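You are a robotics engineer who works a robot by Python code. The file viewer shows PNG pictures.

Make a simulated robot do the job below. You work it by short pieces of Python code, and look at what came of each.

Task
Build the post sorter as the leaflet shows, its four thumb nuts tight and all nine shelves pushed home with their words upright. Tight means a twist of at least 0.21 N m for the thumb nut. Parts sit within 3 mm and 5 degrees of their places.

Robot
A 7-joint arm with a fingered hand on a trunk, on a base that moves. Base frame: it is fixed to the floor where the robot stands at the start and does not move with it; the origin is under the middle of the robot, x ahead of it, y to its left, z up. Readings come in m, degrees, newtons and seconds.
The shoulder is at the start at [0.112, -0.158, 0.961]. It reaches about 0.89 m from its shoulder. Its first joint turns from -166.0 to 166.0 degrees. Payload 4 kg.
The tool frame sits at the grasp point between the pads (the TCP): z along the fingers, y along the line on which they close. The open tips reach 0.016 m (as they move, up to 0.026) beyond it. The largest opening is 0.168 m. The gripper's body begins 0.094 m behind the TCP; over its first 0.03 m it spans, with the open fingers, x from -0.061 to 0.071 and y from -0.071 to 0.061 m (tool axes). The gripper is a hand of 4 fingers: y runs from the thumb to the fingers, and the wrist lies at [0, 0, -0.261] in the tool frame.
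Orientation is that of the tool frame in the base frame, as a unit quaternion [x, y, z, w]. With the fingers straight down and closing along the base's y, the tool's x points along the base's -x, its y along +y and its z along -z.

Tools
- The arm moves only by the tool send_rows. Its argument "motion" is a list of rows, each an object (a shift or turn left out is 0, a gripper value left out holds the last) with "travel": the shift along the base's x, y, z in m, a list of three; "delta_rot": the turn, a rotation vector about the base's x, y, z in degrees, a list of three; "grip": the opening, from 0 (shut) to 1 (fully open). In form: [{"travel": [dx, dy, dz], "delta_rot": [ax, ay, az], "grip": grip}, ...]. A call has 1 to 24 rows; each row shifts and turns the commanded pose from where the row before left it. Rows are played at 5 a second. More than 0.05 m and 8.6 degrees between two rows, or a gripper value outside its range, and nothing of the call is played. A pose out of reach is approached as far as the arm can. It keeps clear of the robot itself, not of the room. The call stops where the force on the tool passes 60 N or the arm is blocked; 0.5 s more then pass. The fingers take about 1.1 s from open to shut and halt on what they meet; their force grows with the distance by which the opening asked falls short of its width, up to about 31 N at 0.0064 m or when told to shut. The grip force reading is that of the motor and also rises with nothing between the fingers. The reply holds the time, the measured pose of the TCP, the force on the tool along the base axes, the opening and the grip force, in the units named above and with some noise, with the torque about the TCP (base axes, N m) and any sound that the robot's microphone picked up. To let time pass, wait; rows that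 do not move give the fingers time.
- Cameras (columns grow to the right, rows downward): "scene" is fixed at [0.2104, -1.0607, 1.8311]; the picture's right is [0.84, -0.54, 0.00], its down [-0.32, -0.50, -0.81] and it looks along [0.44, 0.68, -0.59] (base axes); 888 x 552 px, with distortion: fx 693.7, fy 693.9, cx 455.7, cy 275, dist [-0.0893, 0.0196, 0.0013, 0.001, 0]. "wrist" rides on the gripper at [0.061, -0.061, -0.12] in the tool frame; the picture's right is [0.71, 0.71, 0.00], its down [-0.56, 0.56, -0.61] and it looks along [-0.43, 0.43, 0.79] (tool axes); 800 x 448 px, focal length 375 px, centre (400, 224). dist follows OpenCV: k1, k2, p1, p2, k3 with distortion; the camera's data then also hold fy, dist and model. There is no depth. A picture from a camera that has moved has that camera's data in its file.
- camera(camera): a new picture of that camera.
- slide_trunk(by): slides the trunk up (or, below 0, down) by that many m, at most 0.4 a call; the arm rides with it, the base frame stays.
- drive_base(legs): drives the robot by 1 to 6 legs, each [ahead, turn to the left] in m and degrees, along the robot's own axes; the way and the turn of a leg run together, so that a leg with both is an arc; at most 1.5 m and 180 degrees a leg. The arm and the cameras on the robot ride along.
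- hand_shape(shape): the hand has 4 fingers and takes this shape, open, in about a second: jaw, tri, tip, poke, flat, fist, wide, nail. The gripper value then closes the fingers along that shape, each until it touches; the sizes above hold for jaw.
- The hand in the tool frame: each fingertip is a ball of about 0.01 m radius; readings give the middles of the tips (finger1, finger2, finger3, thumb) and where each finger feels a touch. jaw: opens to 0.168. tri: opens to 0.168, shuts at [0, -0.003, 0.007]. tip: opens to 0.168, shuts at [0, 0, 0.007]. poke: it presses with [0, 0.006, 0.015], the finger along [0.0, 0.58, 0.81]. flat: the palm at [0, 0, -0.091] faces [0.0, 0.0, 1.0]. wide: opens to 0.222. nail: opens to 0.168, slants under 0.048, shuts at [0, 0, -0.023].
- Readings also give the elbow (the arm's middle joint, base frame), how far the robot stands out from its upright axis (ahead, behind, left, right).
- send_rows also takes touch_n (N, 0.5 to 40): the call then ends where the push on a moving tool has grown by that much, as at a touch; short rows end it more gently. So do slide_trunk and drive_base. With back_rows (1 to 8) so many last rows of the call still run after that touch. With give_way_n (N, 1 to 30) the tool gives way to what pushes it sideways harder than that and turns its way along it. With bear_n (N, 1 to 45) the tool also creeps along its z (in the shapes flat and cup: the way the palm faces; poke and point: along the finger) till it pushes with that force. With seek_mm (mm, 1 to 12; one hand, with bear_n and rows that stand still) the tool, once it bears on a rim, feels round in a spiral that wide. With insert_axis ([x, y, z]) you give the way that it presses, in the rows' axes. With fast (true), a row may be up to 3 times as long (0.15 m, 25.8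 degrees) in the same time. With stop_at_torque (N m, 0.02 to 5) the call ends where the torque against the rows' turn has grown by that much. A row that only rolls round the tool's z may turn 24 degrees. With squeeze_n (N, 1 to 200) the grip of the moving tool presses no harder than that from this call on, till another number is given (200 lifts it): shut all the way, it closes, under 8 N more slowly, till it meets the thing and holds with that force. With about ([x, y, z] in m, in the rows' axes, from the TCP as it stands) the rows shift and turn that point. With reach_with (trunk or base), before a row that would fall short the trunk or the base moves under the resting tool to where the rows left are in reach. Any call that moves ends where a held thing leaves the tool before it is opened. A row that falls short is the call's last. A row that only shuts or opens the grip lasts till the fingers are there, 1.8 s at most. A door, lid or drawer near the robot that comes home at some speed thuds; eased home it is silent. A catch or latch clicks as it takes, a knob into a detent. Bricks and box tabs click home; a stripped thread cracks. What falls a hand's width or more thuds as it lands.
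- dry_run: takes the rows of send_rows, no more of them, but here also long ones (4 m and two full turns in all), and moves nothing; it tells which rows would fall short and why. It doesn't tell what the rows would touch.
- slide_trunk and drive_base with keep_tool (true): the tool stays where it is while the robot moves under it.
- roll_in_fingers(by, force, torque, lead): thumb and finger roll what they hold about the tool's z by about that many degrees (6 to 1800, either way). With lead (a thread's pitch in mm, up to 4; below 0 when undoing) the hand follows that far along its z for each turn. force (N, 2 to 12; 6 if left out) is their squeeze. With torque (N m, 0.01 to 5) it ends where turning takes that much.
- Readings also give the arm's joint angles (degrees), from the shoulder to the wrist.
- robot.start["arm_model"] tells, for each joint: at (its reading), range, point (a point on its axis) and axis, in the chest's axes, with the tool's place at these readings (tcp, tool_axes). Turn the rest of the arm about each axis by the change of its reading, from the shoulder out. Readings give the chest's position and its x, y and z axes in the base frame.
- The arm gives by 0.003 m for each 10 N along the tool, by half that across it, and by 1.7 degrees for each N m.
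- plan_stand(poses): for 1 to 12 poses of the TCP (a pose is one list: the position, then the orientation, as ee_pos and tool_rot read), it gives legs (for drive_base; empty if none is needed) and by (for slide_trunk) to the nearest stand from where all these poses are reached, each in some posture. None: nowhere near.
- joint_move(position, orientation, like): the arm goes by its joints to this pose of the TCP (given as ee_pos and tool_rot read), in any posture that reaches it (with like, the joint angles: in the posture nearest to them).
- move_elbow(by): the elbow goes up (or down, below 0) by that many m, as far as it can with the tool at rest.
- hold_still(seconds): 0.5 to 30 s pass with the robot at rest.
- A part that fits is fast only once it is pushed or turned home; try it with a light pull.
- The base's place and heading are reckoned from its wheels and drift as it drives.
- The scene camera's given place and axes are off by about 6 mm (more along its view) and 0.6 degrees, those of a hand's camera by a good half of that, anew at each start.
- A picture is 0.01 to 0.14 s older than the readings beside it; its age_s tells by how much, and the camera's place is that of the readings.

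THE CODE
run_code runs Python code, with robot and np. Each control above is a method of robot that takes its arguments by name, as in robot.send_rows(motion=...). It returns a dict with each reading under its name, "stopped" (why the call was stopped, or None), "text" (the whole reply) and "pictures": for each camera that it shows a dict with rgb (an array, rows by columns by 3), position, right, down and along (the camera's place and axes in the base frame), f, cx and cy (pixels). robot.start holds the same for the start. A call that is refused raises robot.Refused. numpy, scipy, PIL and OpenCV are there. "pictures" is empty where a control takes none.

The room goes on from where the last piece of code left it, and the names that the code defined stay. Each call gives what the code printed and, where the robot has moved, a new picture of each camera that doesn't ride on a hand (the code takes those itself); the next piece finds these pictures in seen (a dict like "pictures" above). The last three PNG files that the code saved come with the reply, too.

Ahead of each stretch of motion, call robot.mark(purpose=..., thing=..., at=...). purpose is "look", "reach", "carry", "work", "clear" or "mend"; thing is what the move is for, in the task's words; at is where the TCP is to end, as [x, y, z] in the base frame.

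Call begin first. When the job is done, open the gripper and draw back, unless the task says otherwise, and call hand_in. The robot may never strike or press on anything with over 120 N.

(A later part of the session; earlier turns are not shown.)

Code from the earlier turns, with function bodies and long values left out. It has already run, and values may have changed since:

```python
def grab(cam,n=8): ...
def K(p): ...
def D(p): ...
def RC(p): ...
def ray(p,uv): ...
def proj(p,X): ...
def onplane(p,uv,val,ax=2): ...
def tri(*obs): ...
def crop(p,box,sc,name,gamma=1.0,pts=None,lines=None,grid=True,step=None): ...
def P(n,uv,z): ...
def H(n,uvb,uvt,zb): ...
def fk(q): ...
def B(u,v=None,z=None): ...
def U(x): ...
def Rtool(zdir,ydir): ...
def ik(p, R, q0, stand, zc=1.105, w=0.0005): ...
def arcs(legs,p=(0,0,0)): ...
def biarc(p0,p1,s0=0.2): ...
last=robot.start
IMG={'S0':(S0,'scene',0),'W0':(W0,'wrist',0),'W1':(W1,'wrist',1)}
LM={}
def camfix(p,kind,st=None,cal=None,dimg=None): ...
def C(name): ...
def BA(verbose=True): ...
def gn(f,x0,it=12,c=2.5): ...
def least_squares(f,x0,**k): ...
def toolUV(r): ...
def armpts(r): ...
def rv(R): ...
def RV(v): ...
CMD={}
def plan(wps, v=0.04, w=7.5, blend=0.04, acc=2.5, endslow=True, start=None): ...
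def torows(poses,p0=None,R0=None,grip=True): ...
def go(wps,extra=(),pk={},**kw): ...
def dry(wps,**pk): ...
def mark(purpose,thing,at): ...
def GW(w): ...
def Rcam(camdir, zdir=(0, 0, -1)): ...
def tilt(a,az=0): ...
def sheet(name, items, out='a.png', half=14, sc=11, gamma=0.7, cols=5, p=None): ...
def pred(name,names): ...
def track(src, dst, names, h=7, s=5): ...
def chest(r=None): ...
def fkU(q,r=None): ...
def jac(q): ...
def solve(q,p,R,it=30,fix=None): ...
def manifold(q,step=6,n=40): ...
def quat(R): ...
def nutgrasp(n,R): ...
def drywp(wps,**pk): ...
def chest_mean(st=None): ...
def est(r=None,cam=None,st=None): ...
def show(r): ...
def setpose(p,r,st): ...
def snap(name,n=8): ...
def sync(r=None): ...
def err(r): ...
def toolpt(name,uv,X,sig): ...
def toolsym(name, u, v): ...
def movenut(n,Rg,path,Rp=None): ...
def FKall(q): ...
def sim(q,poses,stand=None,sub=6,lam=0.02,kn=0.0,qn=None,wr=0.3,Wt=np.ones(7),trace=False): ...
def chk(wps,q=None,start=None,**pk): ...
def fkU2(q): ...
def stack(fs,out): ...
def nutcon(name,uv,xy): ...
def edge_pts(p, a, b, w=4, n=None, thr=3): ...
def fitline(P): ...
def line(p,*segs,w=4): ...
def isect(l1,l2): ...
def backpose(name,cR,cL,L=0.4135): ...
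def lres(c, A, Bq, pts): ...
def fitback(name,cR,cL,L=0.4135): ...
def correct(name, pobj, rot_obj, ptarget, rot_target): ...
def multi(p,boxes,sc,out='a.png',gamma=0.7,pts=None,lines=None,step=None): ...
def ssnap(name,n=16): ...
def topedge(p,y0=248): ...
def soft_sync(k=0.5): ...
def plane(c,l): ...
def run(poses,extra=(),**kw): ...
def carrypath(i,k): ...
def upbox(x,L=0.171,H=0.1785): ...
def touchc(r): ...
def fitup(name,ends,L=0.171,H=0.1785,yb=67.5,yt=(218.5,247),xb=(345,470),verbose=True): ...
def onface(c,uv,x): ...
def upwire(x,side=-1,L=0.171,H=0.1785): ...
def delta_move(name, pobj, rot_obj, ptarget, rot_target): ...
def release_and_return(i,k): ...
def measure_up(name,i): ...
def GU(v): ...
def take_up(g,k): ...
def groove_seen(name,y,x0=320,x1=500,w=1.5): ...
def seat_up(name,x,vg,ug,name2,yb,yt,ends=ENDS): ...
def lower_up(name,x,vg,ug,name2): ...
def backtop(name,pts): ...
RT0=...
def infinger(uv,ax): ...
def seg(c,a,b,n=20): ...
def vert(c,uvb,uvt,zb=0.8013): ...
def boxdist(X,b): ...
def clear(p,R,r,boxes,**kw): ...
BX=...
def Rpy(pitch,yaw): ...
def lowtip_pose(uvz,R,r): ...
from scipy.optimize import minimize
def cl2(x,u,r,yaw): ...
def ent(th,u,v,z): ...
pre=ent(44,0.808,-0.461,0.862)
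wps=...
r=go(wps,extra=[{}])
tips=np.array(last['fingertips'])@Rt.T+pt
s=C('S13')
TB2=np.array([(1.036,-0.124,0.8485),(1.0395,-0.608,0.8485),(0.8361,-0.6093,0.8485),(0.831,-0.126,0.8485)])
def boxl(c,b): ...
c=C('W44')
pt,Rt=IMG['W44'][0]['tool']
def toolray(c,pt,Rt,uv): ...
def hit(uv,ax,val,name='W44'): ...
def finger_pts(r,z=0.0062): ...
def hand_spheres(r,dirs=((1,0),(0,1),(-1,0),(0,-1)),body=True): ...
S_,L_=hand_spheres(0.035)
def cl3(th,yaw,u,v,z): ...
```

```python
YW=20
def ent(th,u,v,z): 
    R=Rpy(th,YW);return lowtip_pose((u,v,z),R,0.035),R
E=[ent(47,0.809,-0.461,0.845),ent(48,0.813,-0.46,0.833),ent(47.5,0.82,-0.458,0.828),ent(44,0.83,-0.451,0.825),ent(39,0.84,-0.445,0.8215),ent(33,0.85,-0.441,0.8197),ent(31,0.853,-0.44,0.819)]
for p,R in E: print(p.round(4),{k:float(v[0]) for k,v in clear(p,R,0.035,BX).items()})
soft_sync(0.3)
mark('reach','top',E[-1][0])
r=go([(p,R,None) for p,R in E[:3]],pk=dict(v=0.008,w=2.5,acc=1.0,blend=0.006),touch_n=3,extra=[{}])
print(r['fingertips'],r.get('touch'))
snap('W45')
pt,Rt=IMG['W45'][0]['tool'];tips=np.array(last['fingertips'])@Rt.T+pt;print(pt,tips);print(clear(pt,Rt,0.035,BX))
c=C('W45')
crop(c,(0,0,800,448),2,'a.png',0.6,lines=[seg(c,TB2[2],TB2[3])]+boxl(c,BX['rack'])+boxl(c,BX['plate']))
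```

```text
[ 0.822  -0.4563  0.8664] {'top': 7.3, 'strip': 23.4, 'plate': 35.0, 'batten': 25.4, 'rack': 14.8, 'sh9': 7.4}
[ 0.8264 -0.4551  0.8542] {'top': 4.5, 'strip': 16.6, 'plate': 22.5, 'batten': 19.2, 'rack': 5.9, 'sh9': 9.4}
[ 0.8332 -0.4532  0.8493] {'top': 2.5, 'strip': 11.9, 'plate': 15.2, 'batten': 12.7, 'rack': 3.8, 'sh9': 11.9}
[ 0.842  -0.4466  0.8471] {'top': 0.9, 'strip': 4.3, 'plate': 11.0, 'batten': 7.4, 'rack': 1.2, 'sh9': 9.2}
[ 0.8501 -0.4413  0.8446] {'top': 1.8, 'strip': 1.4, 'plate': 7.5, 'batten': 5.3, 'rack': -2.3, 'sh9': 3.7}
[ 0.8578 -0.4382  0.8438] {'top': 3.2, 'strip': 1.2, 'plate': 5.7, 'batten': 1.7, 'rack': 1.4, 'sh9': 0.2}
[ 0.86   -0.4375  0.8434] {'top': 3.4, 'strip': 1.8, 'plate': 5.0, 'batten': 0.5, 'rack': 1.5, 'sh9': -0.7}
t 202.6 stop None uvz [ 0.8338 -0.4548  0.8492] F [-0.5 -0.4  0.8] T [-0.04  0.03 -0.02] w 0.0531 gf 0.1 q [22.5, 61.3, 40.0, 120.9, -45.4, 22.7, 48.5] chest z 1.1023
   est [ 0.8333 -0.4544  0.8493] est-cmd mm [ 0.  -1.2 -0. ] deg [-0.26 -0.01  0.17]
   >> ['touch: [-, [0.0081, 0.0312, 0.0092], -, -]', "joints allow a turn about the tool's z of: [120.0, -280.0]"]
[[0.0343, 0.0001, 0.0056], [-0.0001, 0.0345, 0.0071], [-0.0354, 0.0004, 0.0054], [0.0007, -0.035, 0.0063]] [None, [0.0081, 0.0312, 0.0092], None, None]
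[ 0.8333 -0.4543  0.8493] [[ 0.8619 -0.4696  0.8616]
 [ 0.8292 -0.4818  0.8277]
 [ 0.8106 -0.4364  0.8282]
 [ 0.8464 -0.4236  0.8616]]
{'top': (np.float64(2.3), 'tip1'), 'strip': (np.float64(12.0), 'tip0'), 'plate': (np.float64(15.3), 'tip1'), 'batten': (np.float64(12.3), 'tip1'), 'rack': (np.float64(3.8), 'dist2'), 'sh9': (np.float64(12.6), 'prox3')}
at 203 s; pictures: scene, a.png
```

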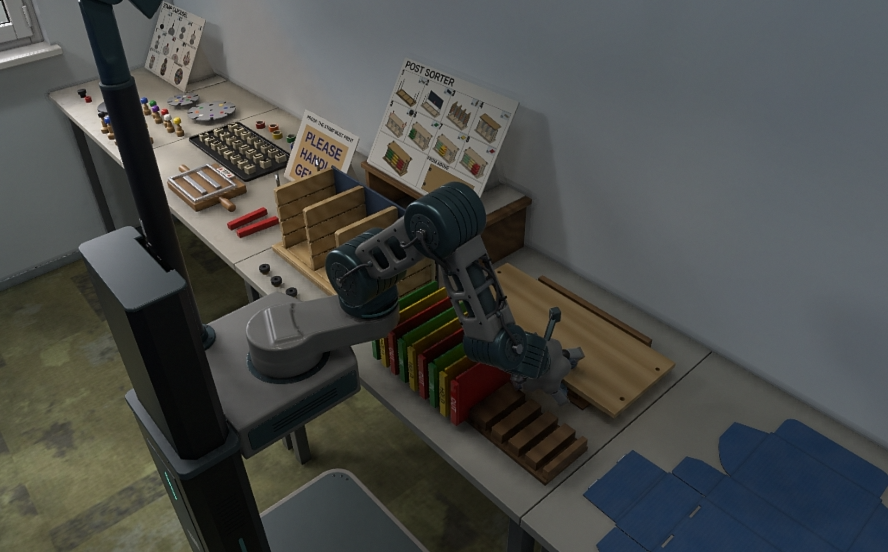

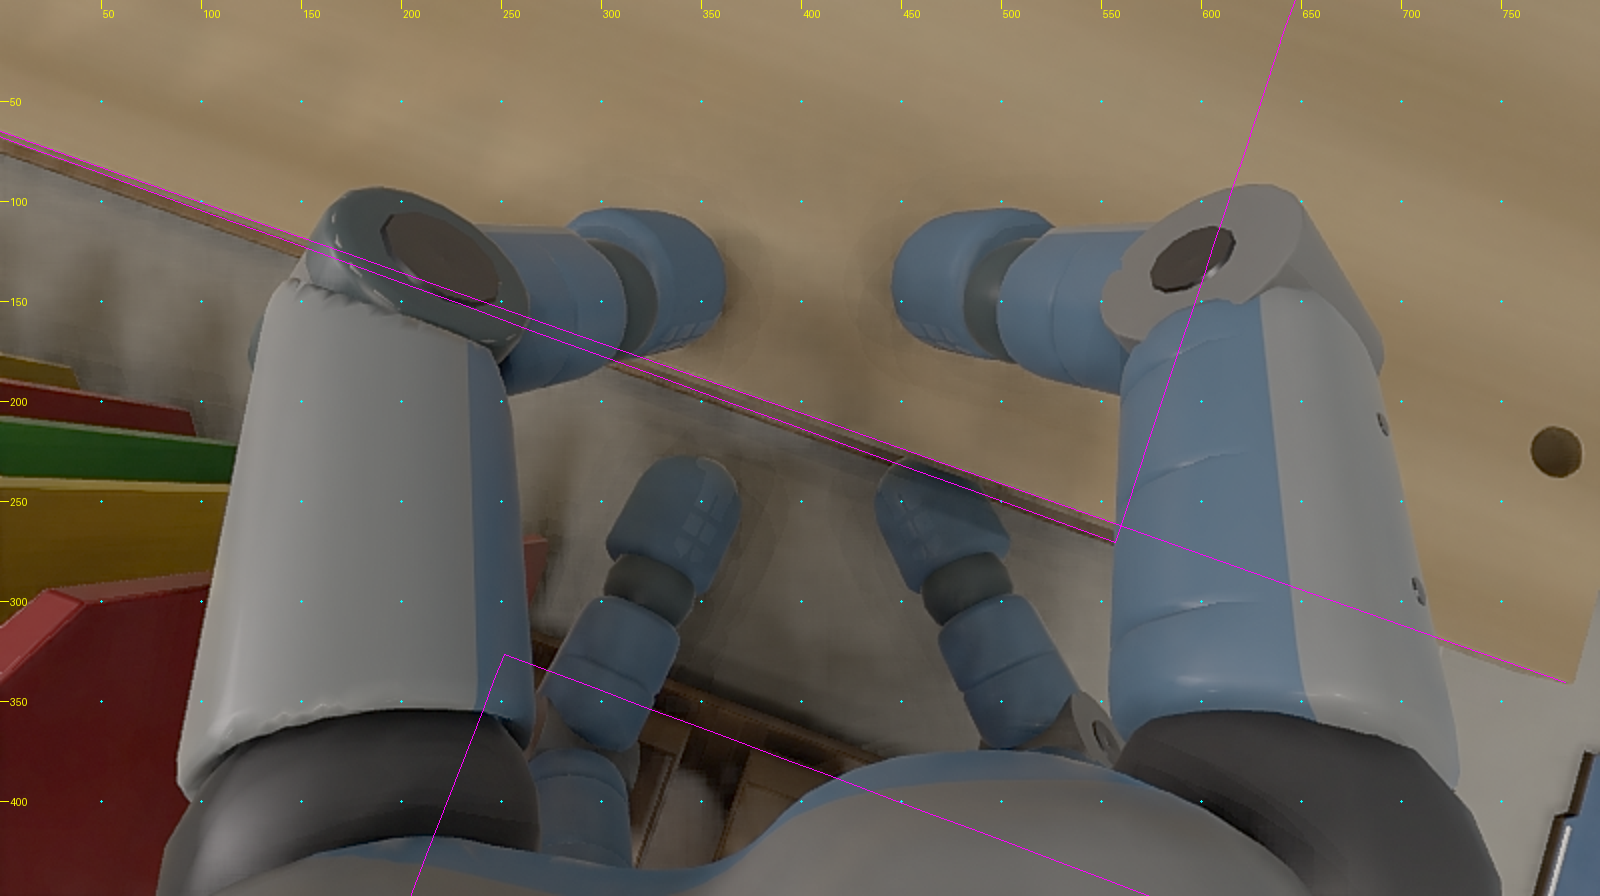

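```python
print(np.array(last['touch'][1])@Rt.T+pt)
crop(c,(280,170,580,330),5,'a.png',0.5)
for k in ('W20','W21','W22','W23','W24','W25','W26'):
    if k in IMG: print(k,IMG[k][0]['tool'][0].round(3))
print([ (k,IMG[k][0]['tool'][0].round(2).tolist()) for k in IMG if IMG[k][1]=='wrist' and 'tool' in IMG[k][0]][:20])
```

```text
[ 0.8374 -0.4825  0.8316]
W20 [ 0.705 -0.492  1.054]
W21 [ 0.703 -0.46   1.017]
W22 [0.756 0.338 1.005]
W23 [0.766 0.337 0.997]
W24 [0.766 0.337 0.985]
W25 [ 0.706 -0.535  1.047]
W26 [0.758 0.202 1.003]
[('W2', [0.68, -0.32, 1.18]), ('W3', [0.81, 0.14, 1.17]), ('W4', [0.91, 0.19, 0.91]), ('W5', [0.9, 0.19, 0.9]), ('W6', [0.92, 0.19, 0.82]), ('W7', [0.91, -0.02, 0.87]), ('W8', [0.59, 0.24, 0.83]), ('W9', [0.92, -0.07, 0.88]), ('W10', [0.6, 0.17, 0.83]), ('W11', [0.75, 0.13, 1.04]), ('W12', [0.98, -0.37, 1.03]), ('W13', [1.06, -0.37, 1.02]), ('W14', [0.86, 0.14, 0.99]), ('W15', [0.86, 0.14, 0.98]), ('W16', [0.86, 0.14, 0.98]), ('W17', [0.86, 0.14, 0.98]), ('W18', [0.86, 0.14, 0.98]), ('W19', [0.86, 0.14, 0.98]), ('W20', [0.71, -0.49, 1.05]), ('W21', [0.7, -0.46, 1.02])]
at 203 s; pictures: a.png
```

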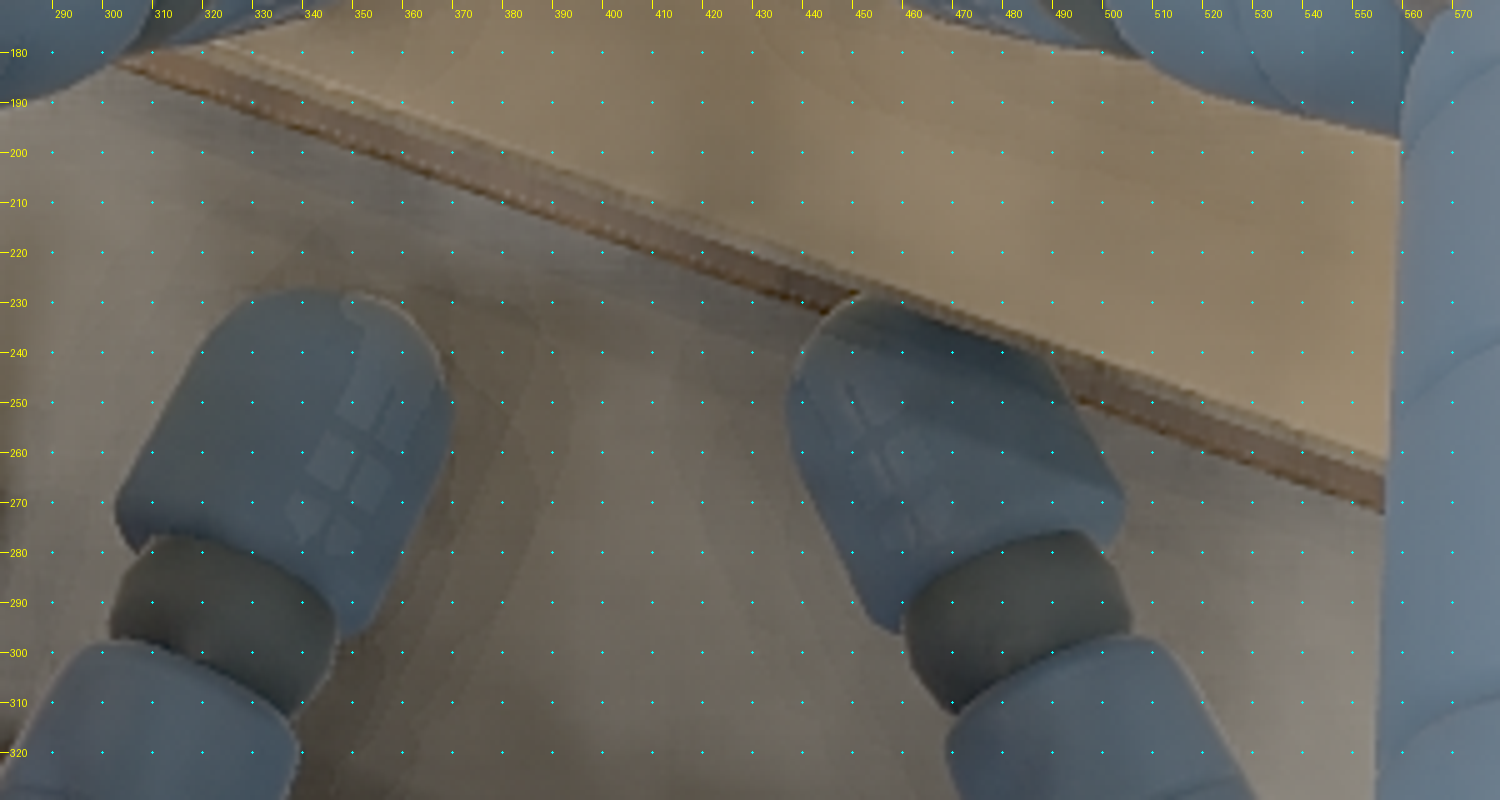

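```python
BX['strip']=((0.837,-0.6,0.832),(1.03,-0.13,0.84))
def pose5(x,u):
    th,yaw,roll,v,z=x;R=Rpy(th,yaw)@RV([0,0,roll]);f=finger_pts(0.035)[2]
    return np.array([u,v/1000,z/1000])-R@np.array([-f[0]/2,f[0]/2,f[1]]),R
off=np.array([1.0,1.0,0,0,0,0])
def cl5(x,u):
    p,R=pose5(x,u);X=S_[:,:3]@R.T+p
    return np.array([(boxdist(X,b)-S_[:,3]).min()*1000 for b in BX.values()])
x=np.array([47.5,20,0,-458,828.]);sol=[]
for u in (0.822,0.826,0.831,0.836,0.842,0.848,0.854):
    x0=x.copy()
    f=lambda x:np.log(np.exp(-(cl5(x,u)+off)/0.8).sum())+0.01*((x[:3]-x0[:3])**2).sum()+0.005*(x[3]-x0[3])**2+0.01*x[2]**2
    o=minimize(f,x0,method='Powell',bounds=[(25,50),(5,25),(-10,10),(-465,-430),(812,830)]);x=o.x;sol.append((u,x))
    print(u,x.round(1),pose5(x,u)[0].round(4),cl5(x,u).round(1))
```

```text
0.822 [  45.5    7.3    4.4 -464.6  829.8] [ 0.8354 -0.4648  0.8515] [ 5.   4.2 17.4 16.7  6.8  7.2]
0.826 [  44.6    5.     5.  -465.   827.8] [ 0.839  -0.466   0.8497] [ 3.3  2.4 14.2 13.9  4.8  5.3]
0.831 [  41.1    8.4    5.  -465.   823.9] [ 0.8427 -0.4655  0.8466] [1.5 0.9 8.5 7.3 3.2 8.7]
0.836 [  38.4    5.     1.5 -465.   821.1] [ 0.8465 -0.4647  0.8444] [1.4 1.2 6.7 2.7 2.6 6.8]
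0.842 [  36.4   11.6    1.9 -452.6  819.8] [ 0.8517 -0.4514  0.8434] [0.9 0.6 5.1 0.8 2.  1.2]
0.848 [  33.7   17.9    2.7 -445.8  819. ] [ 0.8565 -0.4443  0.843 ] [1.1 0.7 4.  0.9 2.  1.2]
0.854 [  31.8   18.2    2.7 -443.8  818.2] [ 0.8617 -0.4425  0.8425] [ 1.2  1.   3.2 -1.2  4.6 -0.3]
at 203 s; pictures: none, as the robot has not moved
```

```python
PP=[([45.5,17,2,-459.5,826],0.822),([41.5,14.5,3.5,-458,823.2],0.830),([38,14.5,3,-453.5,821],0.838),([34,17.5,2.7,-446,819],0.848),([32,18.5,2.7,-443,818.2],0.853)]
for x,u in PP: print(cl5(np.array(x,float),u).round(1))
wp=[(pose5(np.array(x,float),u)[0]+[0,0.0005,0],pose5(np.array(x,float),u)[1],None) for x,u in PP]
r=go(wp,pk=dict(v=0.005,w=2.2,acc=1.0,blend=0.004),touch_n=5,extra=[{}])
print(r['fingertips'],r.get('touch'))
snap('W46')
pt,Rt=IMG['W46'][0]['tool'];tips=np.array(last['fingertips'])@Rt.T+pt;print(pt,tips);print(clear(pt,Rt,0.035,BX))
print([None if t is None else (np.array(t)@Rt.T+pt).round(4) for t in (r.get('touch') or [])])
c=C('W46')
crop(c,(0,0,800,448),2,'a.png',0.6,lines=[seg(c,TB2[2],TB2[3])]+boxl(c,BX['rack']))
```

```text
[ 2.1  1.2 12.7 12.1  3.1 13.2]
[ 1.1  0.6  8.1  5.9 -0.4  8.6]
[ 0.9  0.4  6.   1.6 -0.6  4.7]
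[1.  0.5 4.  0.8 2.4 0.9]
[ 1.1  1.1  3.2 -0.1  3.9 -0.8]
t 205.3 stop None uvz [ 0.8587 -0.4419  0.8441] F [-3.5  0.5  0.8] T [ 0.04  0.11 -0.02] w 0.0531 gf 0.1 q [24.0, 64.8, 55.0, 117.8, -58.6, 17.6, 45.3] chest z 1.1039
   est [ 0.8589 -0.4418  0.8419] est-cmd mm [-1.9 -0.7 -0.5] deg [ 0.03  0.1  -0.41]
   >> ['touch: [-, [0.008, 0.0509, -0.0139], [-0.0728, -0.0078, -0.0418], -]', "joints allow a turn about the tool's z of: [120.0, -270.0]"]
[[0.0343, 0.0001, 0.0056], [0.0, 0.0347, 0.006], [-0.0354, 0.0004, 0.0054], [0.0007, -0.035, 0.0063]] [None, [0.008, 0.0509, -0.0139], [-0.0728, -0.0078, -0.0418], None]
[ 0.8589 -0.442   0.8421] [[ 0.883  -0.4609  0.8586]
 [ 0.858  -0.4668  0.8171]
 [ 0.843  -0.4198  0.8188]
 [ 0.8701 -0.4141  0.8611]]
{'top': (np.float64(0.7), 'tip0'), 'strip': (np.float64(1.9), 'dist1'), 'plate': (np.float64(2.8), 'tip1'), 'batten': (np.float64(0.8), 'dist1'), 'rack': (np.float64(2.3), 'prox2'), 'sh9': (np.float64(-1.0), 'knu2')}
[None, array([ 0.8439, -0.4891,  0.8221]), array([ 0.7851, -0.4039,  0.8278]), None]
at 205 s; pictures: scene, a.png
```

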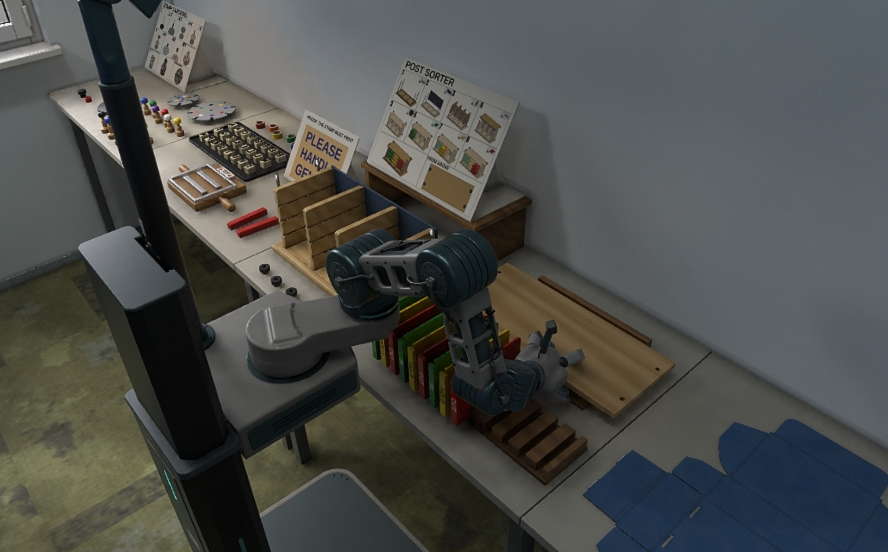

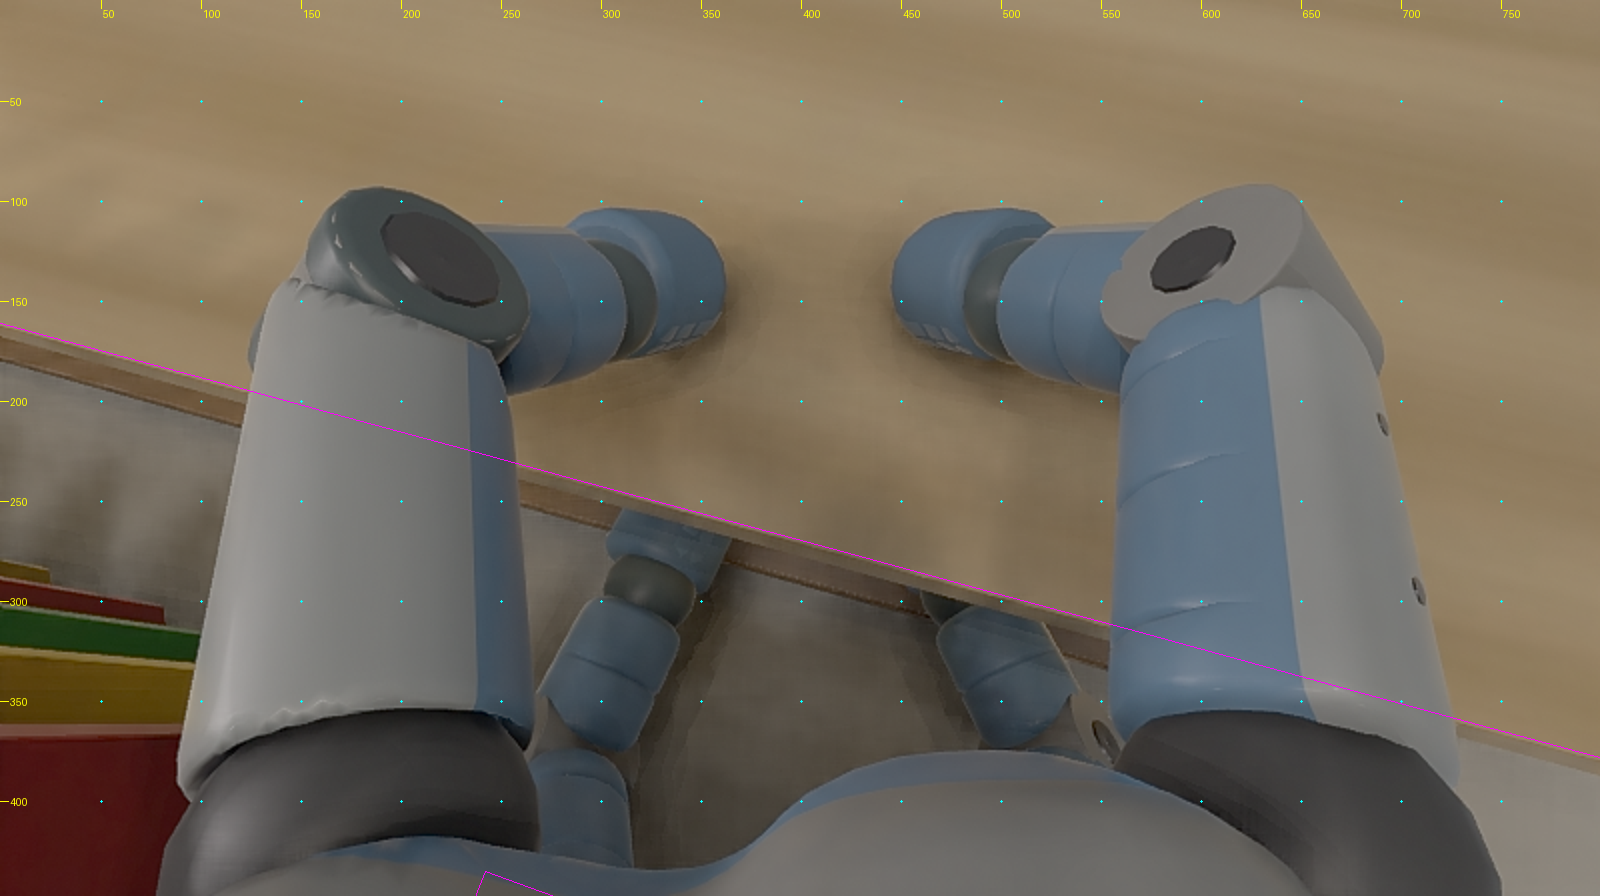

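```python
p0=CMD['p'].copy();R0=CMD['R'].copy()
r=run([(p0+[-0.0012,0,0.0015],R0,GW(0.047)),(p0+[-0.001,0,0.004],R0,GW(0.040))],extra=[{'grip':0.0},{}],squeeze_n=200)
print(r['fingertips'],r.get('touch'))
snap('W47')
pt,Rt=IMG['W47'][0]['tool'];tips=np.array(last['fingertips'])@Rt.T+pt;print(pt,tips)
print([None if t is None else (np.array(t)@Rt.T+pt).round(4) for t in (r.get('touch') or [])])
c=C('W47')
crop(c,(0,0,800,448),2,'a.png',0.6,lines=[seg(c,TB2[2],TB2[3])])
```

```text
t 206.4 stop None uvz [ 0.8608 -0.4406  0.8501] F [ 1.2 -1.1  4.1] T [ 0.34 -1.36 -0.12] w 0.0467 gf 31.0 q [24.7, 65.1, 56.2, 117.8, -61.1, 17.8, 44.2] chest z 1.1039
   est [ 0.8608 -0.4407  0.8487] est-cmd mm [1.  0.4 2.2] deg [ 0.49 -2.67 -0.41]
   >> ['mean force: [1.48, -1.4, 3.08]', 'touch: [[0.0275, 0.0047, 0.0141], [0.004, 0.0192, -0.0017], [-0.0259, -0.004, -0.0078], [-0.0052, -0.0268, 0.0133]]', "joints allow a turn about the tool's z of: [120.0, -270.0]"]
[[0.0281, 0.0001, 0.0039], [-0.0001, 0.0225, 0.0033], [-0.0229, -0.0008, 0.0022], [0.0, -0.0276, 0.0024]] [[0.0275, 0.0047, 0.0141], [0.004, 0.0192, -0.0017], [-0.0259, -0.004, -0.0078], [-0.0052, -0.0268, 0.0133]]
[ 0.8607 -0.4407  0.8487] [[ 0.8791 -0.4565  0.8633]
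 [ 0.8603 -0.4568  0.8326]
 [ 0.8502 -0.4258  0.8346]
 [ 0.8664 -0.4192  0.8652]]
[array([ 0.8866, -0.4569,  0.855 ]), array([ 0.8589, -0.4581,  0.8396]), array([ 0.8407, -0.4243,  0.8398]), array([ 0.8725, -0.4138,  0.8563])]
at 206 s; pictures: scene, a.png
```

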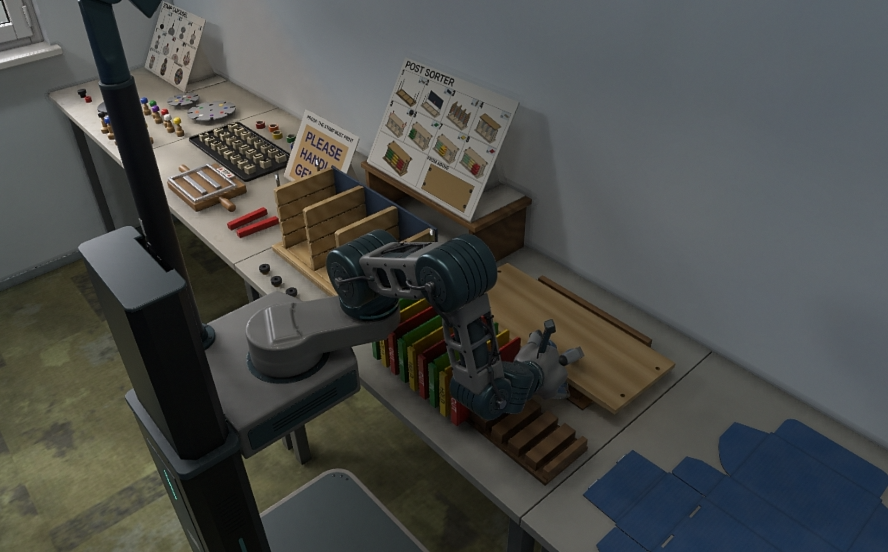

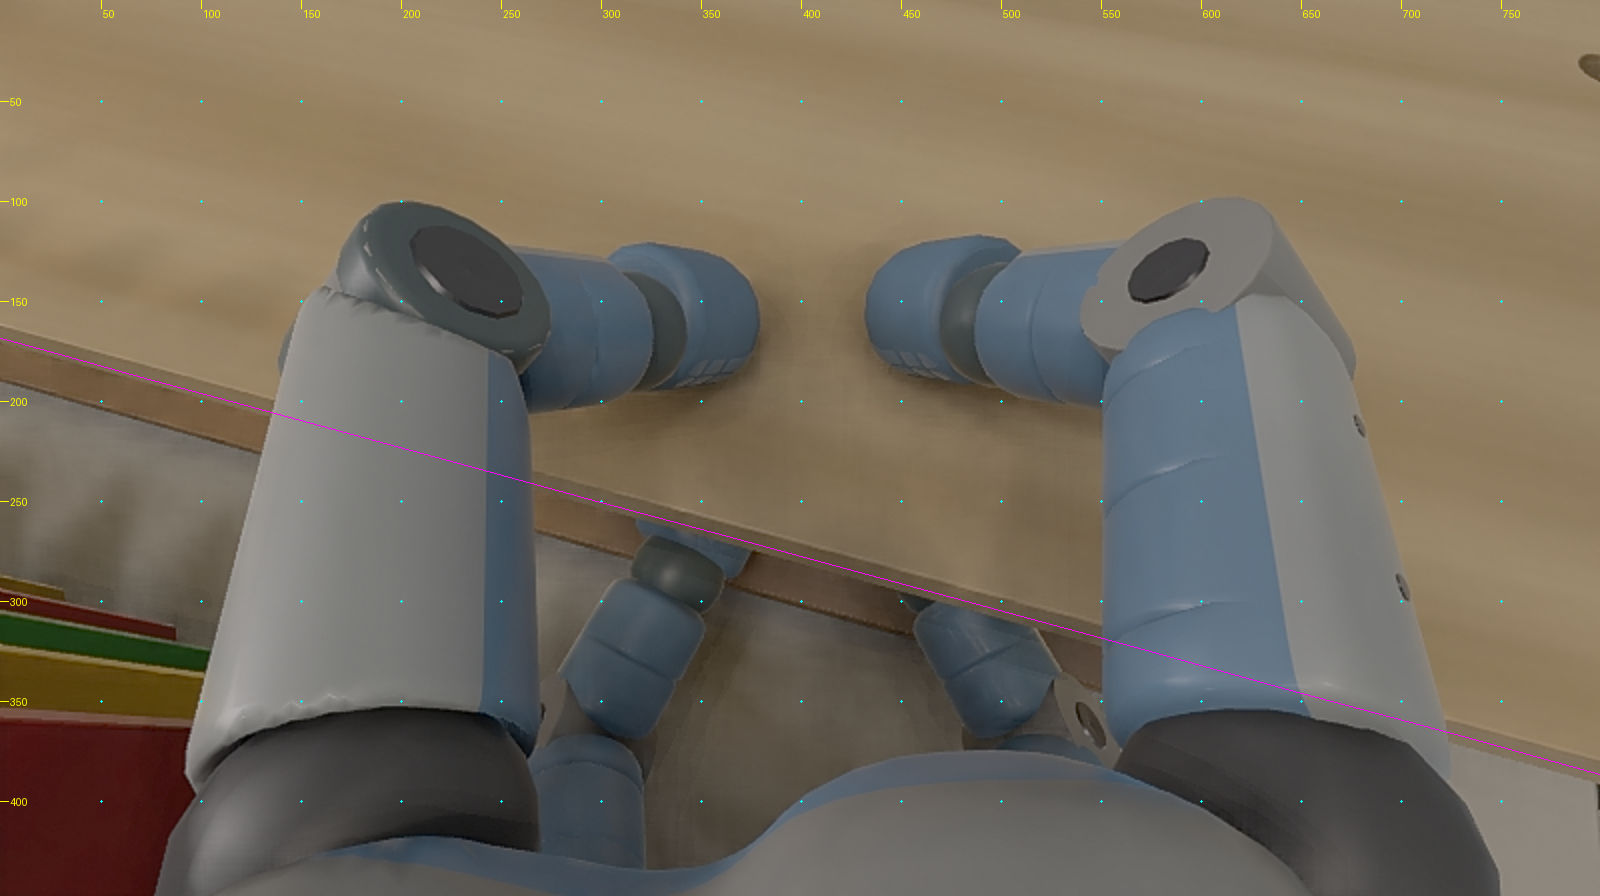

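```python
YB=0.62
RZb=RV([0,0,YB])
def Ral(phi,psi): return RZb@RV([0,phi,0])@Rpy(0,psi)
R0=CMD['R'].copy();G0=tips.mean(0);print(G0)
def Gz(phi,gu):
    a=np.radians(phi);z1=0.832+0.175*np.sin(a)+0.008*np.cos(a);z2=0.832+0.008/np.cos(a)+(1.004-gu)*np.tan(a) if phi<60 else 9
    return min(z1,z2)
PIVOT=[]
for phi,gu,gv in [(7,0.857,-0.442),(13,0.841,-0.448),(20,0.837,-0.450),(30,0.836,-0.450),(45,0.838,-0.450),(60,0.852,-0.450),(75,0.887,-0.450)]:
    Ra=Ral(max(phi,30),16.5);k=min(1,(phi-3)/27);R=RV(k*rv(Ra@R0.T))@R0
    g=np.array([gu,gv,Gz(phi,gu)+0.001]);p=g-R[:,2]*0.003
    PIVOT.append((p,R,0.0))
    print(phi,p.round(4),{k:(float(v[0]),v[1]) for k,v in clear(p,R,0.023,BX).items() if k in('batten','rack','sh9')})
chk(PIVOT[:4],v=0.012,w=4);chk(PIVOT,v=0.012,w=4)
```

```text
[ 0.864  -0.4396  0.8489]
7 [ 0.8546 -0.4428  0.8607] {'batten': (11.3, 'dist1'), 'rack': (16.6, 'knu2'), 'sh9': (3.8, 'knu2')}
13 [ 0.8386 -0.4488  0.8804] {'batten': (28.6, 'dist1'), 'rack': (26.9, 'knu2'), 'sh9': (9.0, 'knu2')}
20 [ 0.8345 -0.4509  0.9019] {'batten': (47.1, 'tip1'), 'rack': (45.2, 'knu1'), 'sh9': (10.0, 'knu2')}
30 [ 0.8335 -0.4509  0.9289] {'batten': (71.9, 'dist1'), 'rack': (67.5, 'knu1'), 'sh9': (8.6, 'knu2')}
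45 [ 0.836  -0.4509  0.9644] {'batten': (106.9, 'tip1'), 'rack': (114.2, 'knu1'), 'sh9': (28.7, 'dist2')}
60 [ 0.8506 -0.4509  0.991 ] {'batten': (133.7, 'tip1'), 'rack': (150.4, 'tip1'), 'sh9': (62.4, 'dist2')}
75 [ 0.8863 -0.4509  1.0069] {'batten': (151.9, 'tip1'), 'rack': (182.8, 'tip1'), 'sh9': (100.1, 'dist2')}
rows 10 end [ 29.  66.  41. 123. -66.  28.  58.] err 0.0 
  min [ 24.  65.  41. 118. -66.  19.  46.] max [ 29.  66.  53. 123. -59.  28.  58.]
rows 21 end [ 24.  38.  26.  88. -53.  64. 120.] err 0.0 
  min [ 22.  38.  20.  88. -65.  19.  46.] max [ 28.  66.  53. 123. -52.  64. 120.]
at 206 s; pictures: none, as the robot has not moved
```

```python
mark('carry','top',PIVOT[3][0])
r=go(PIVOT[:4],pk=dict(v=0.013,w=4,acc=2.0,blend=0.01))
print(r['fingertips'],r.get('touch'))
snap('W48');ssnap('S14')
pt,Rt=IMG['W48'][0]['tool'];tips=np.array(last['fingertips'])@Rt.T+pt;print(pt,tips)
print([None if t is None else (np.array(t)@Rt.T+pt).round(4) for t in (r.get('touch') or [])])
c=C('W48');s=C('S14')
crop(c,(0,0,800,448),2,'a.png',0.6)
crop(s,(420,200,690,450),5,'b.png',0.7)
```

```text
t 208.7 stop None uvz [ 0.8358 -0.4505  0.9269] F [ 1.9  0.3 -6.2] T [-0.12  0.2  -0.23] w 0.044 gf 31.0 q [28.4, 65.7, 40.5, 123.8, -64.8, 26.9, 57.9] chest z 1.103
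   est [ 0.8351 -0.4499  0.9265] est-cmd mm [ 1.6  1.  -2.4] deg [-0.32  0.52 -0.52]
   >> ['touch: [[0.018, 0.0038, 0.0034], [0.0041, 0.0165, 0.0009], [-0.014, -0.0048, 0.003], [-0.0038, -0.0171, 0.0007]]', "joints allow a turn about the tool's z of: [110.0, -260.0]"]
[[0.0218, 0.0001, 0.0023], [-0.0003, 0.0202, 0.001], [-0.0133, -0.0006, -0.0009], [0.0001, -0.0215, 0.0011]] [[0.018, 0.0038, 0.0034], [0.0041, 0.0165, 0.0009], [-0.014, -0.0048, 0.003], [-0.0038, -0.0171, 0.0007]]
[ 0.8352 -0.45    0.9266] [[ 0.8487 -0.4642  0.9365]
 [ 0.8321 -0.4633  0.9116]
 [ 0.8274 -0.4409  0.9207]
 [ 0.8401 -0.4351  0.9413]]
[array([ 0.8469, -0.4638,  0.9314]), array([ 0.835 , -0.4638,  0.9166]), array([ 0.8311, -0.4365,  0.9214]), array([ 0.8369, -0.4356,  0.9364])]
at 209 s; pictures: scene, a.png, b.png
```

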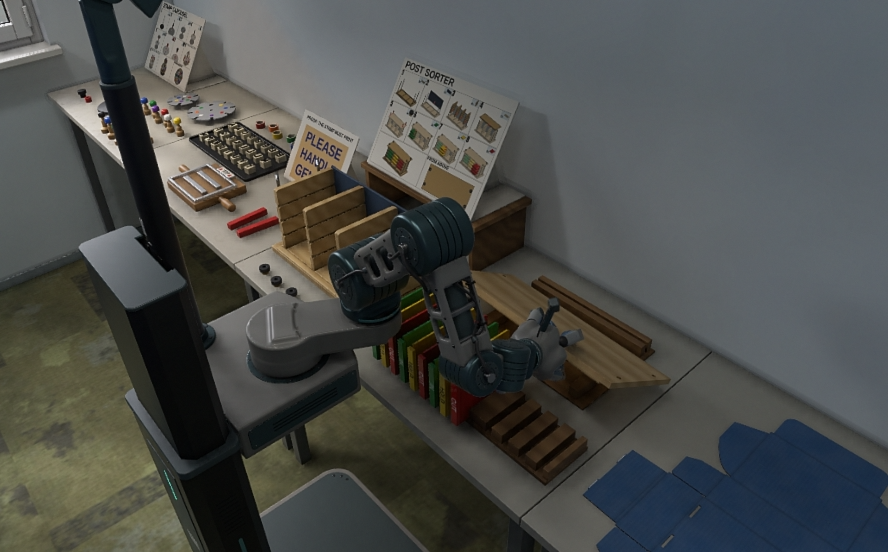

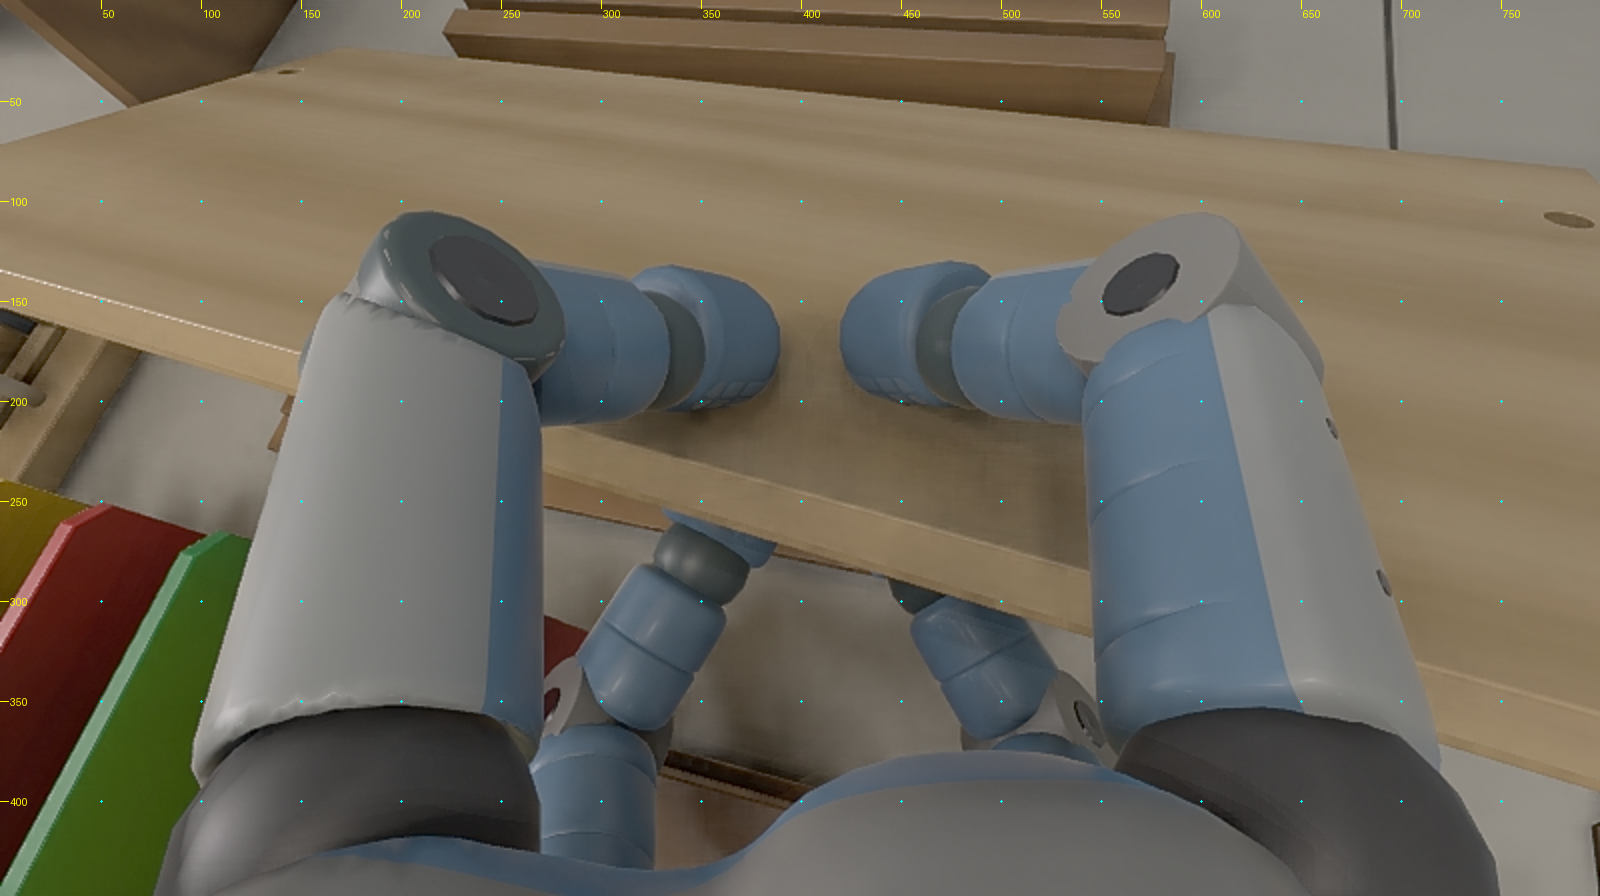

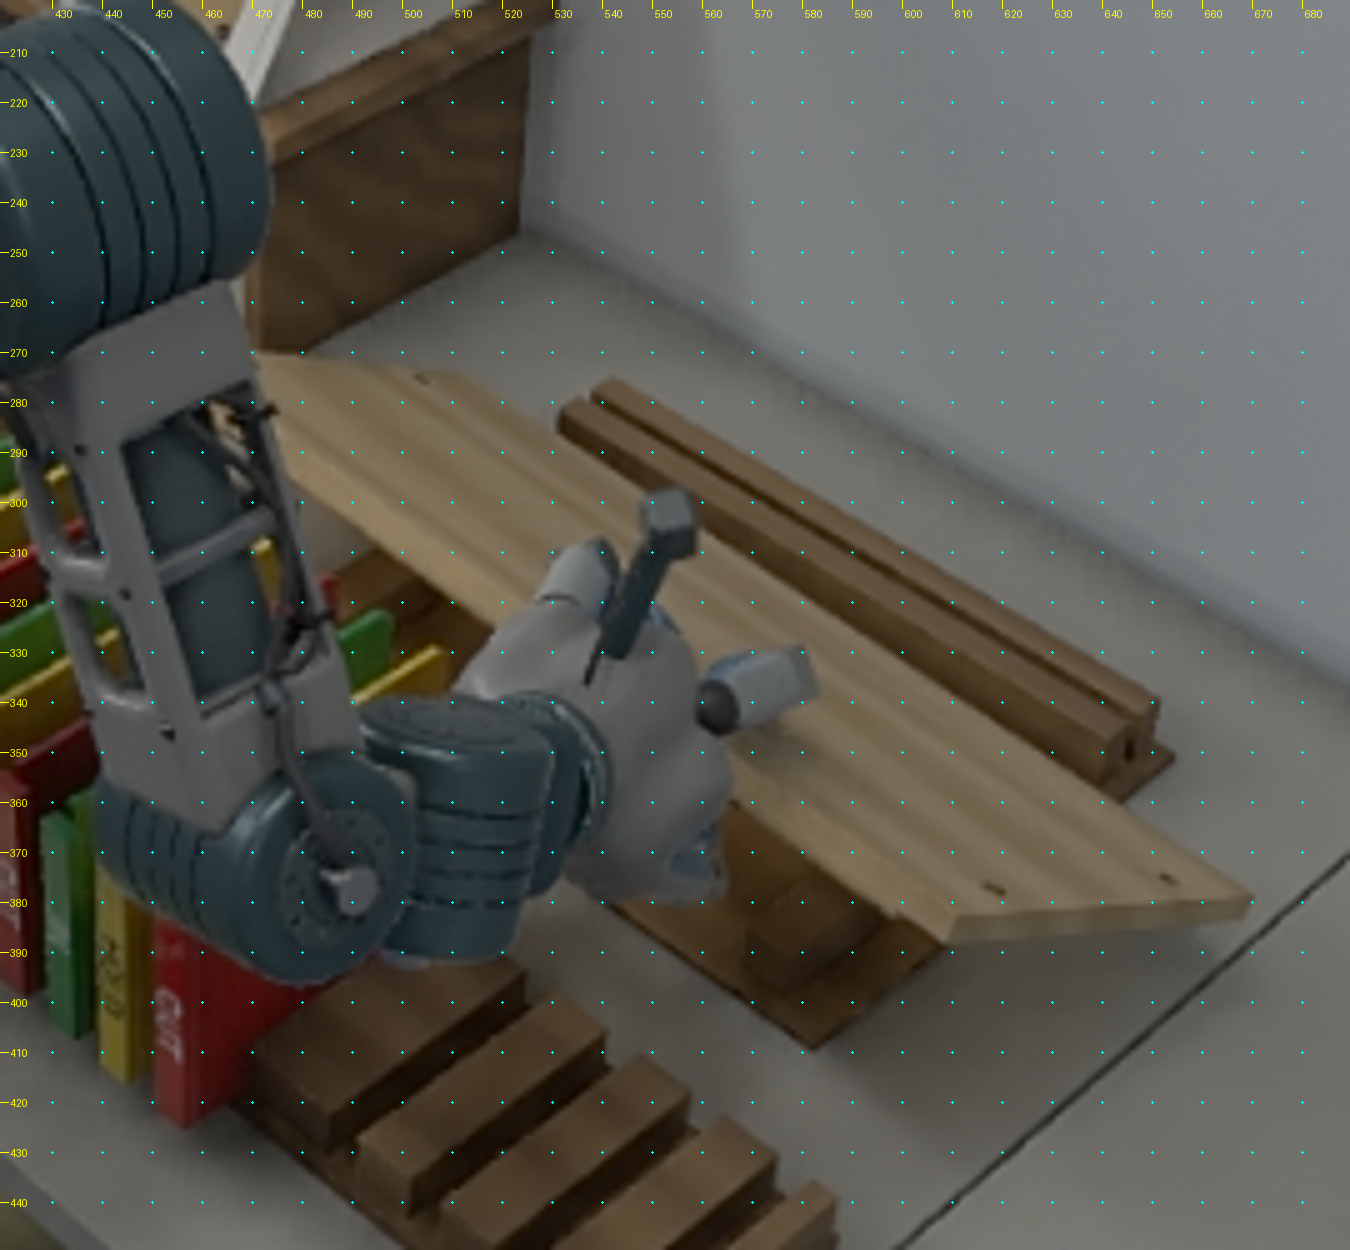

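```python
from scipy.optimize import least_squares
print({k:LM[k].round(4).tolist() for k in ('hFL','hFR','hBL','hBR','tBL','tBR','tFR','rFL','rFR','rBL','rBR')})
HA,HB,CA,CB=0.060,0.2267,0.102,0.242
TM=dict(hFL=(-HA,HB,0),hFR=(-HA,-HB,0),hBL=(HA,HB,0),hBR=(HA,-HB,0),cFL=(-CA,CB,0),cFR=(-CA,-CB,0),cBL=(CA,CB,0),cBR=(CA,-CB,0))
def fittop(obs,x0,lines=(),prior=None,verbose=True):
    def res(x):
        R=RV(x[3:]);e=[]
        for c,n,uv,w in obs:
            m=np.array(TM[n] if isinstance(n,str) else n);e+=list(w*(proj(c,x[:3]+R@m)-uv))
        for c,a,b,uvs,w in lines:
            A=x[:3]+R@np.array(a);Bp=x[:3]+R@np.array(b);nn=np.cross(A-c['position'],Bp-c['position']);nn/=np.linalg.norm(nn)
            e+=list(w*(ray(c,np.array(uvs,float))@nn)*c['f'])
        if prior is not None: e+=list(prior(x))
        return np.array(e)
    o=least_squares(res,x0,x_scale=[0.001]*3+[0.2]*3)
    if verbose: print('centre',o.x[:3].round(4),'rot',o.x[3:].round(2),'res',o.fun.round(1))
    return o.x
def euler_top(x):
    R=RV(x[3:]);b=R[:,1];yaw=np.degrees(np.arctan2(-b[0],b[1]));roll=np.degrees(np.arcsin(b[2]))
    M=(RV([0,0,yaw])@RV([roll,0,0])).T@R;return dict(yaw=round(yaw,2),roll_leftup=round(roll,2),phi=round(np.degrees(np.arctan2(-M[2,0],M[0,0])),2))
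x=fittop([(s,'hFR',(618,377),1),(s,'hBR',(653,375.3),1),(s,'hBL',(503.5,275),1),(s,'cFR',(611,383.5),1),(s,'cBR',(670,378.7),1),(c,'hBL',(144,35),1),(c,'hBR',(783.5,109),1),(c,'cBL',(166,23.5),0.5),(c,'cBR',(792,84),0.5)],[0.9,-0.37,0.9,0,30,0])
print(euler_top(x));R=RV(x[3:])
print('tool in top frame',(R.T@(pt-x[:3])).round(4),(R.T@Rt[:,2]).round(3));print(((tips-x[:3])@R).round(4))
for n in ('cFL','cFR','cBL','cBR'): print(n,(x[:3]+R@np.array(TM[n])).round(4),(x[:3]+R@(np.array(TM[n])+[0,0,-0.016])).round(4))
XT=x
```

```text
{'hFL': [0.8612, -0.1412, 0.8481], 'hFR': [0.8668, -0.5945, 0.8481], 'hBL': [0.9811, -0.14, 0.8481], 'hBR': [0.9856, -0.5934, 0.8481], 'tBL': [1.024, -0.1243, 0.8482], 'tBR': [1.0284, -0.6078, 0.8482], 'tFR': [0.8243, -0.6103, 0.8481], 'rFL': [0.7041, 0.3611, 1.0201], 'rFR': [0.7095, -0.0913, 1.0202], 'rBL': [0.8231, 0.3629, 1.0201], 'rBR': [0.8292, -0.0898, 1.0201]}
centre [ 0.9125 -0.3837  0.8956] rot [-2.23 28.05 -6.12] res [-0.1  0.7 -0.   0.4  0.4  0.9 -0.2 -0.5  0.3  0.4 -1.   0.1 -0.1 -0.3  1.7 -0.3  0.1  0. ]
{'yaw': np.float64(-5.35), 'roll_leftup': np.float64(-3.61), 'phi': np.float64(27.91)}
tool in top frame [-0.0748 -0.0751 -0.0099] [ 0.921  0.388 -0.039]
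[[-0.0661 -0.0885  0.0051]
 [-0.0691 -0.0876 -0.0247]
 [-0.0799 -0.0664 -0.0187]
 [-0.079  -0.0607  0.0056]]
cFL [ 0.8455 -0.1318  0.928 ] [ 0.838  -0.132   0.9139]
cFR [ 0.8005 -0.6128  0.9585] [ 0.793  -0.6129  0.9444]
cBL [ 1.0244 -0.1546  0.8327] [ 1.0169 -0.1548  0.8186]
cBR [ 0.9794 -0.6355  0.8632] [ 0.9719 -0.6357  0.8491]
at 209 s; pictures: none, as the robot has not moved
```

```python
print('rail top front',onplane(c,(222,17),0.8331),onplane(c,(581,35),0.8331),'rail top rear',onplane(c,(226,5),0.8331),onplane(c,(582,21),0.8331))
print('rail foot',onplane(c,(573,61),0.8045),'plate',onplane(c,(587,27),0.8045),onplane(c,(584,63),0.8045))
print('scene',onplane(s,(639.5,355.5),0.8045),onplane(s,(640,348),0.8331),onplane(s,(654,351),0.8045),onplane(s,(644,359.5),0.8045))
print('wall',onplane(s,(524,246),0.8013),onplane(s,(690,338),0.8013))
multi(s,[(555,360,625,415),(470,295,520,335)],12,'a.png',gamma=0.45)
crop(c,(520,0,640,80),10,'b.png',0.6)
```

```text
rail top front [ 1.0361 -0.2088  0.8331] [ 1.0416 -0.5263  0.8331] rail top rear [ 1.0518 -0.2058  0.8331] [ 1.0563 -0.5259  0.8331]
rail foot [ 1.0448 -0.528   0.8045] plate [ 1.0843 -0.5361  0.8045] [ 1.0436 -0.5367  0.8045]
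scene [ 1.0475 -0.5219  0.8045] [ 1.0392 -0.524   0.8331] [ 1.0827 -0.5349  0.8045] [ 1.0445 -0.5361  0.8045]
wall [ 1.1698 -0.0591  0.8013] [ 1.1816 -0.5632  0.8013]
at 209 s; pictures: a.png, b.png
```

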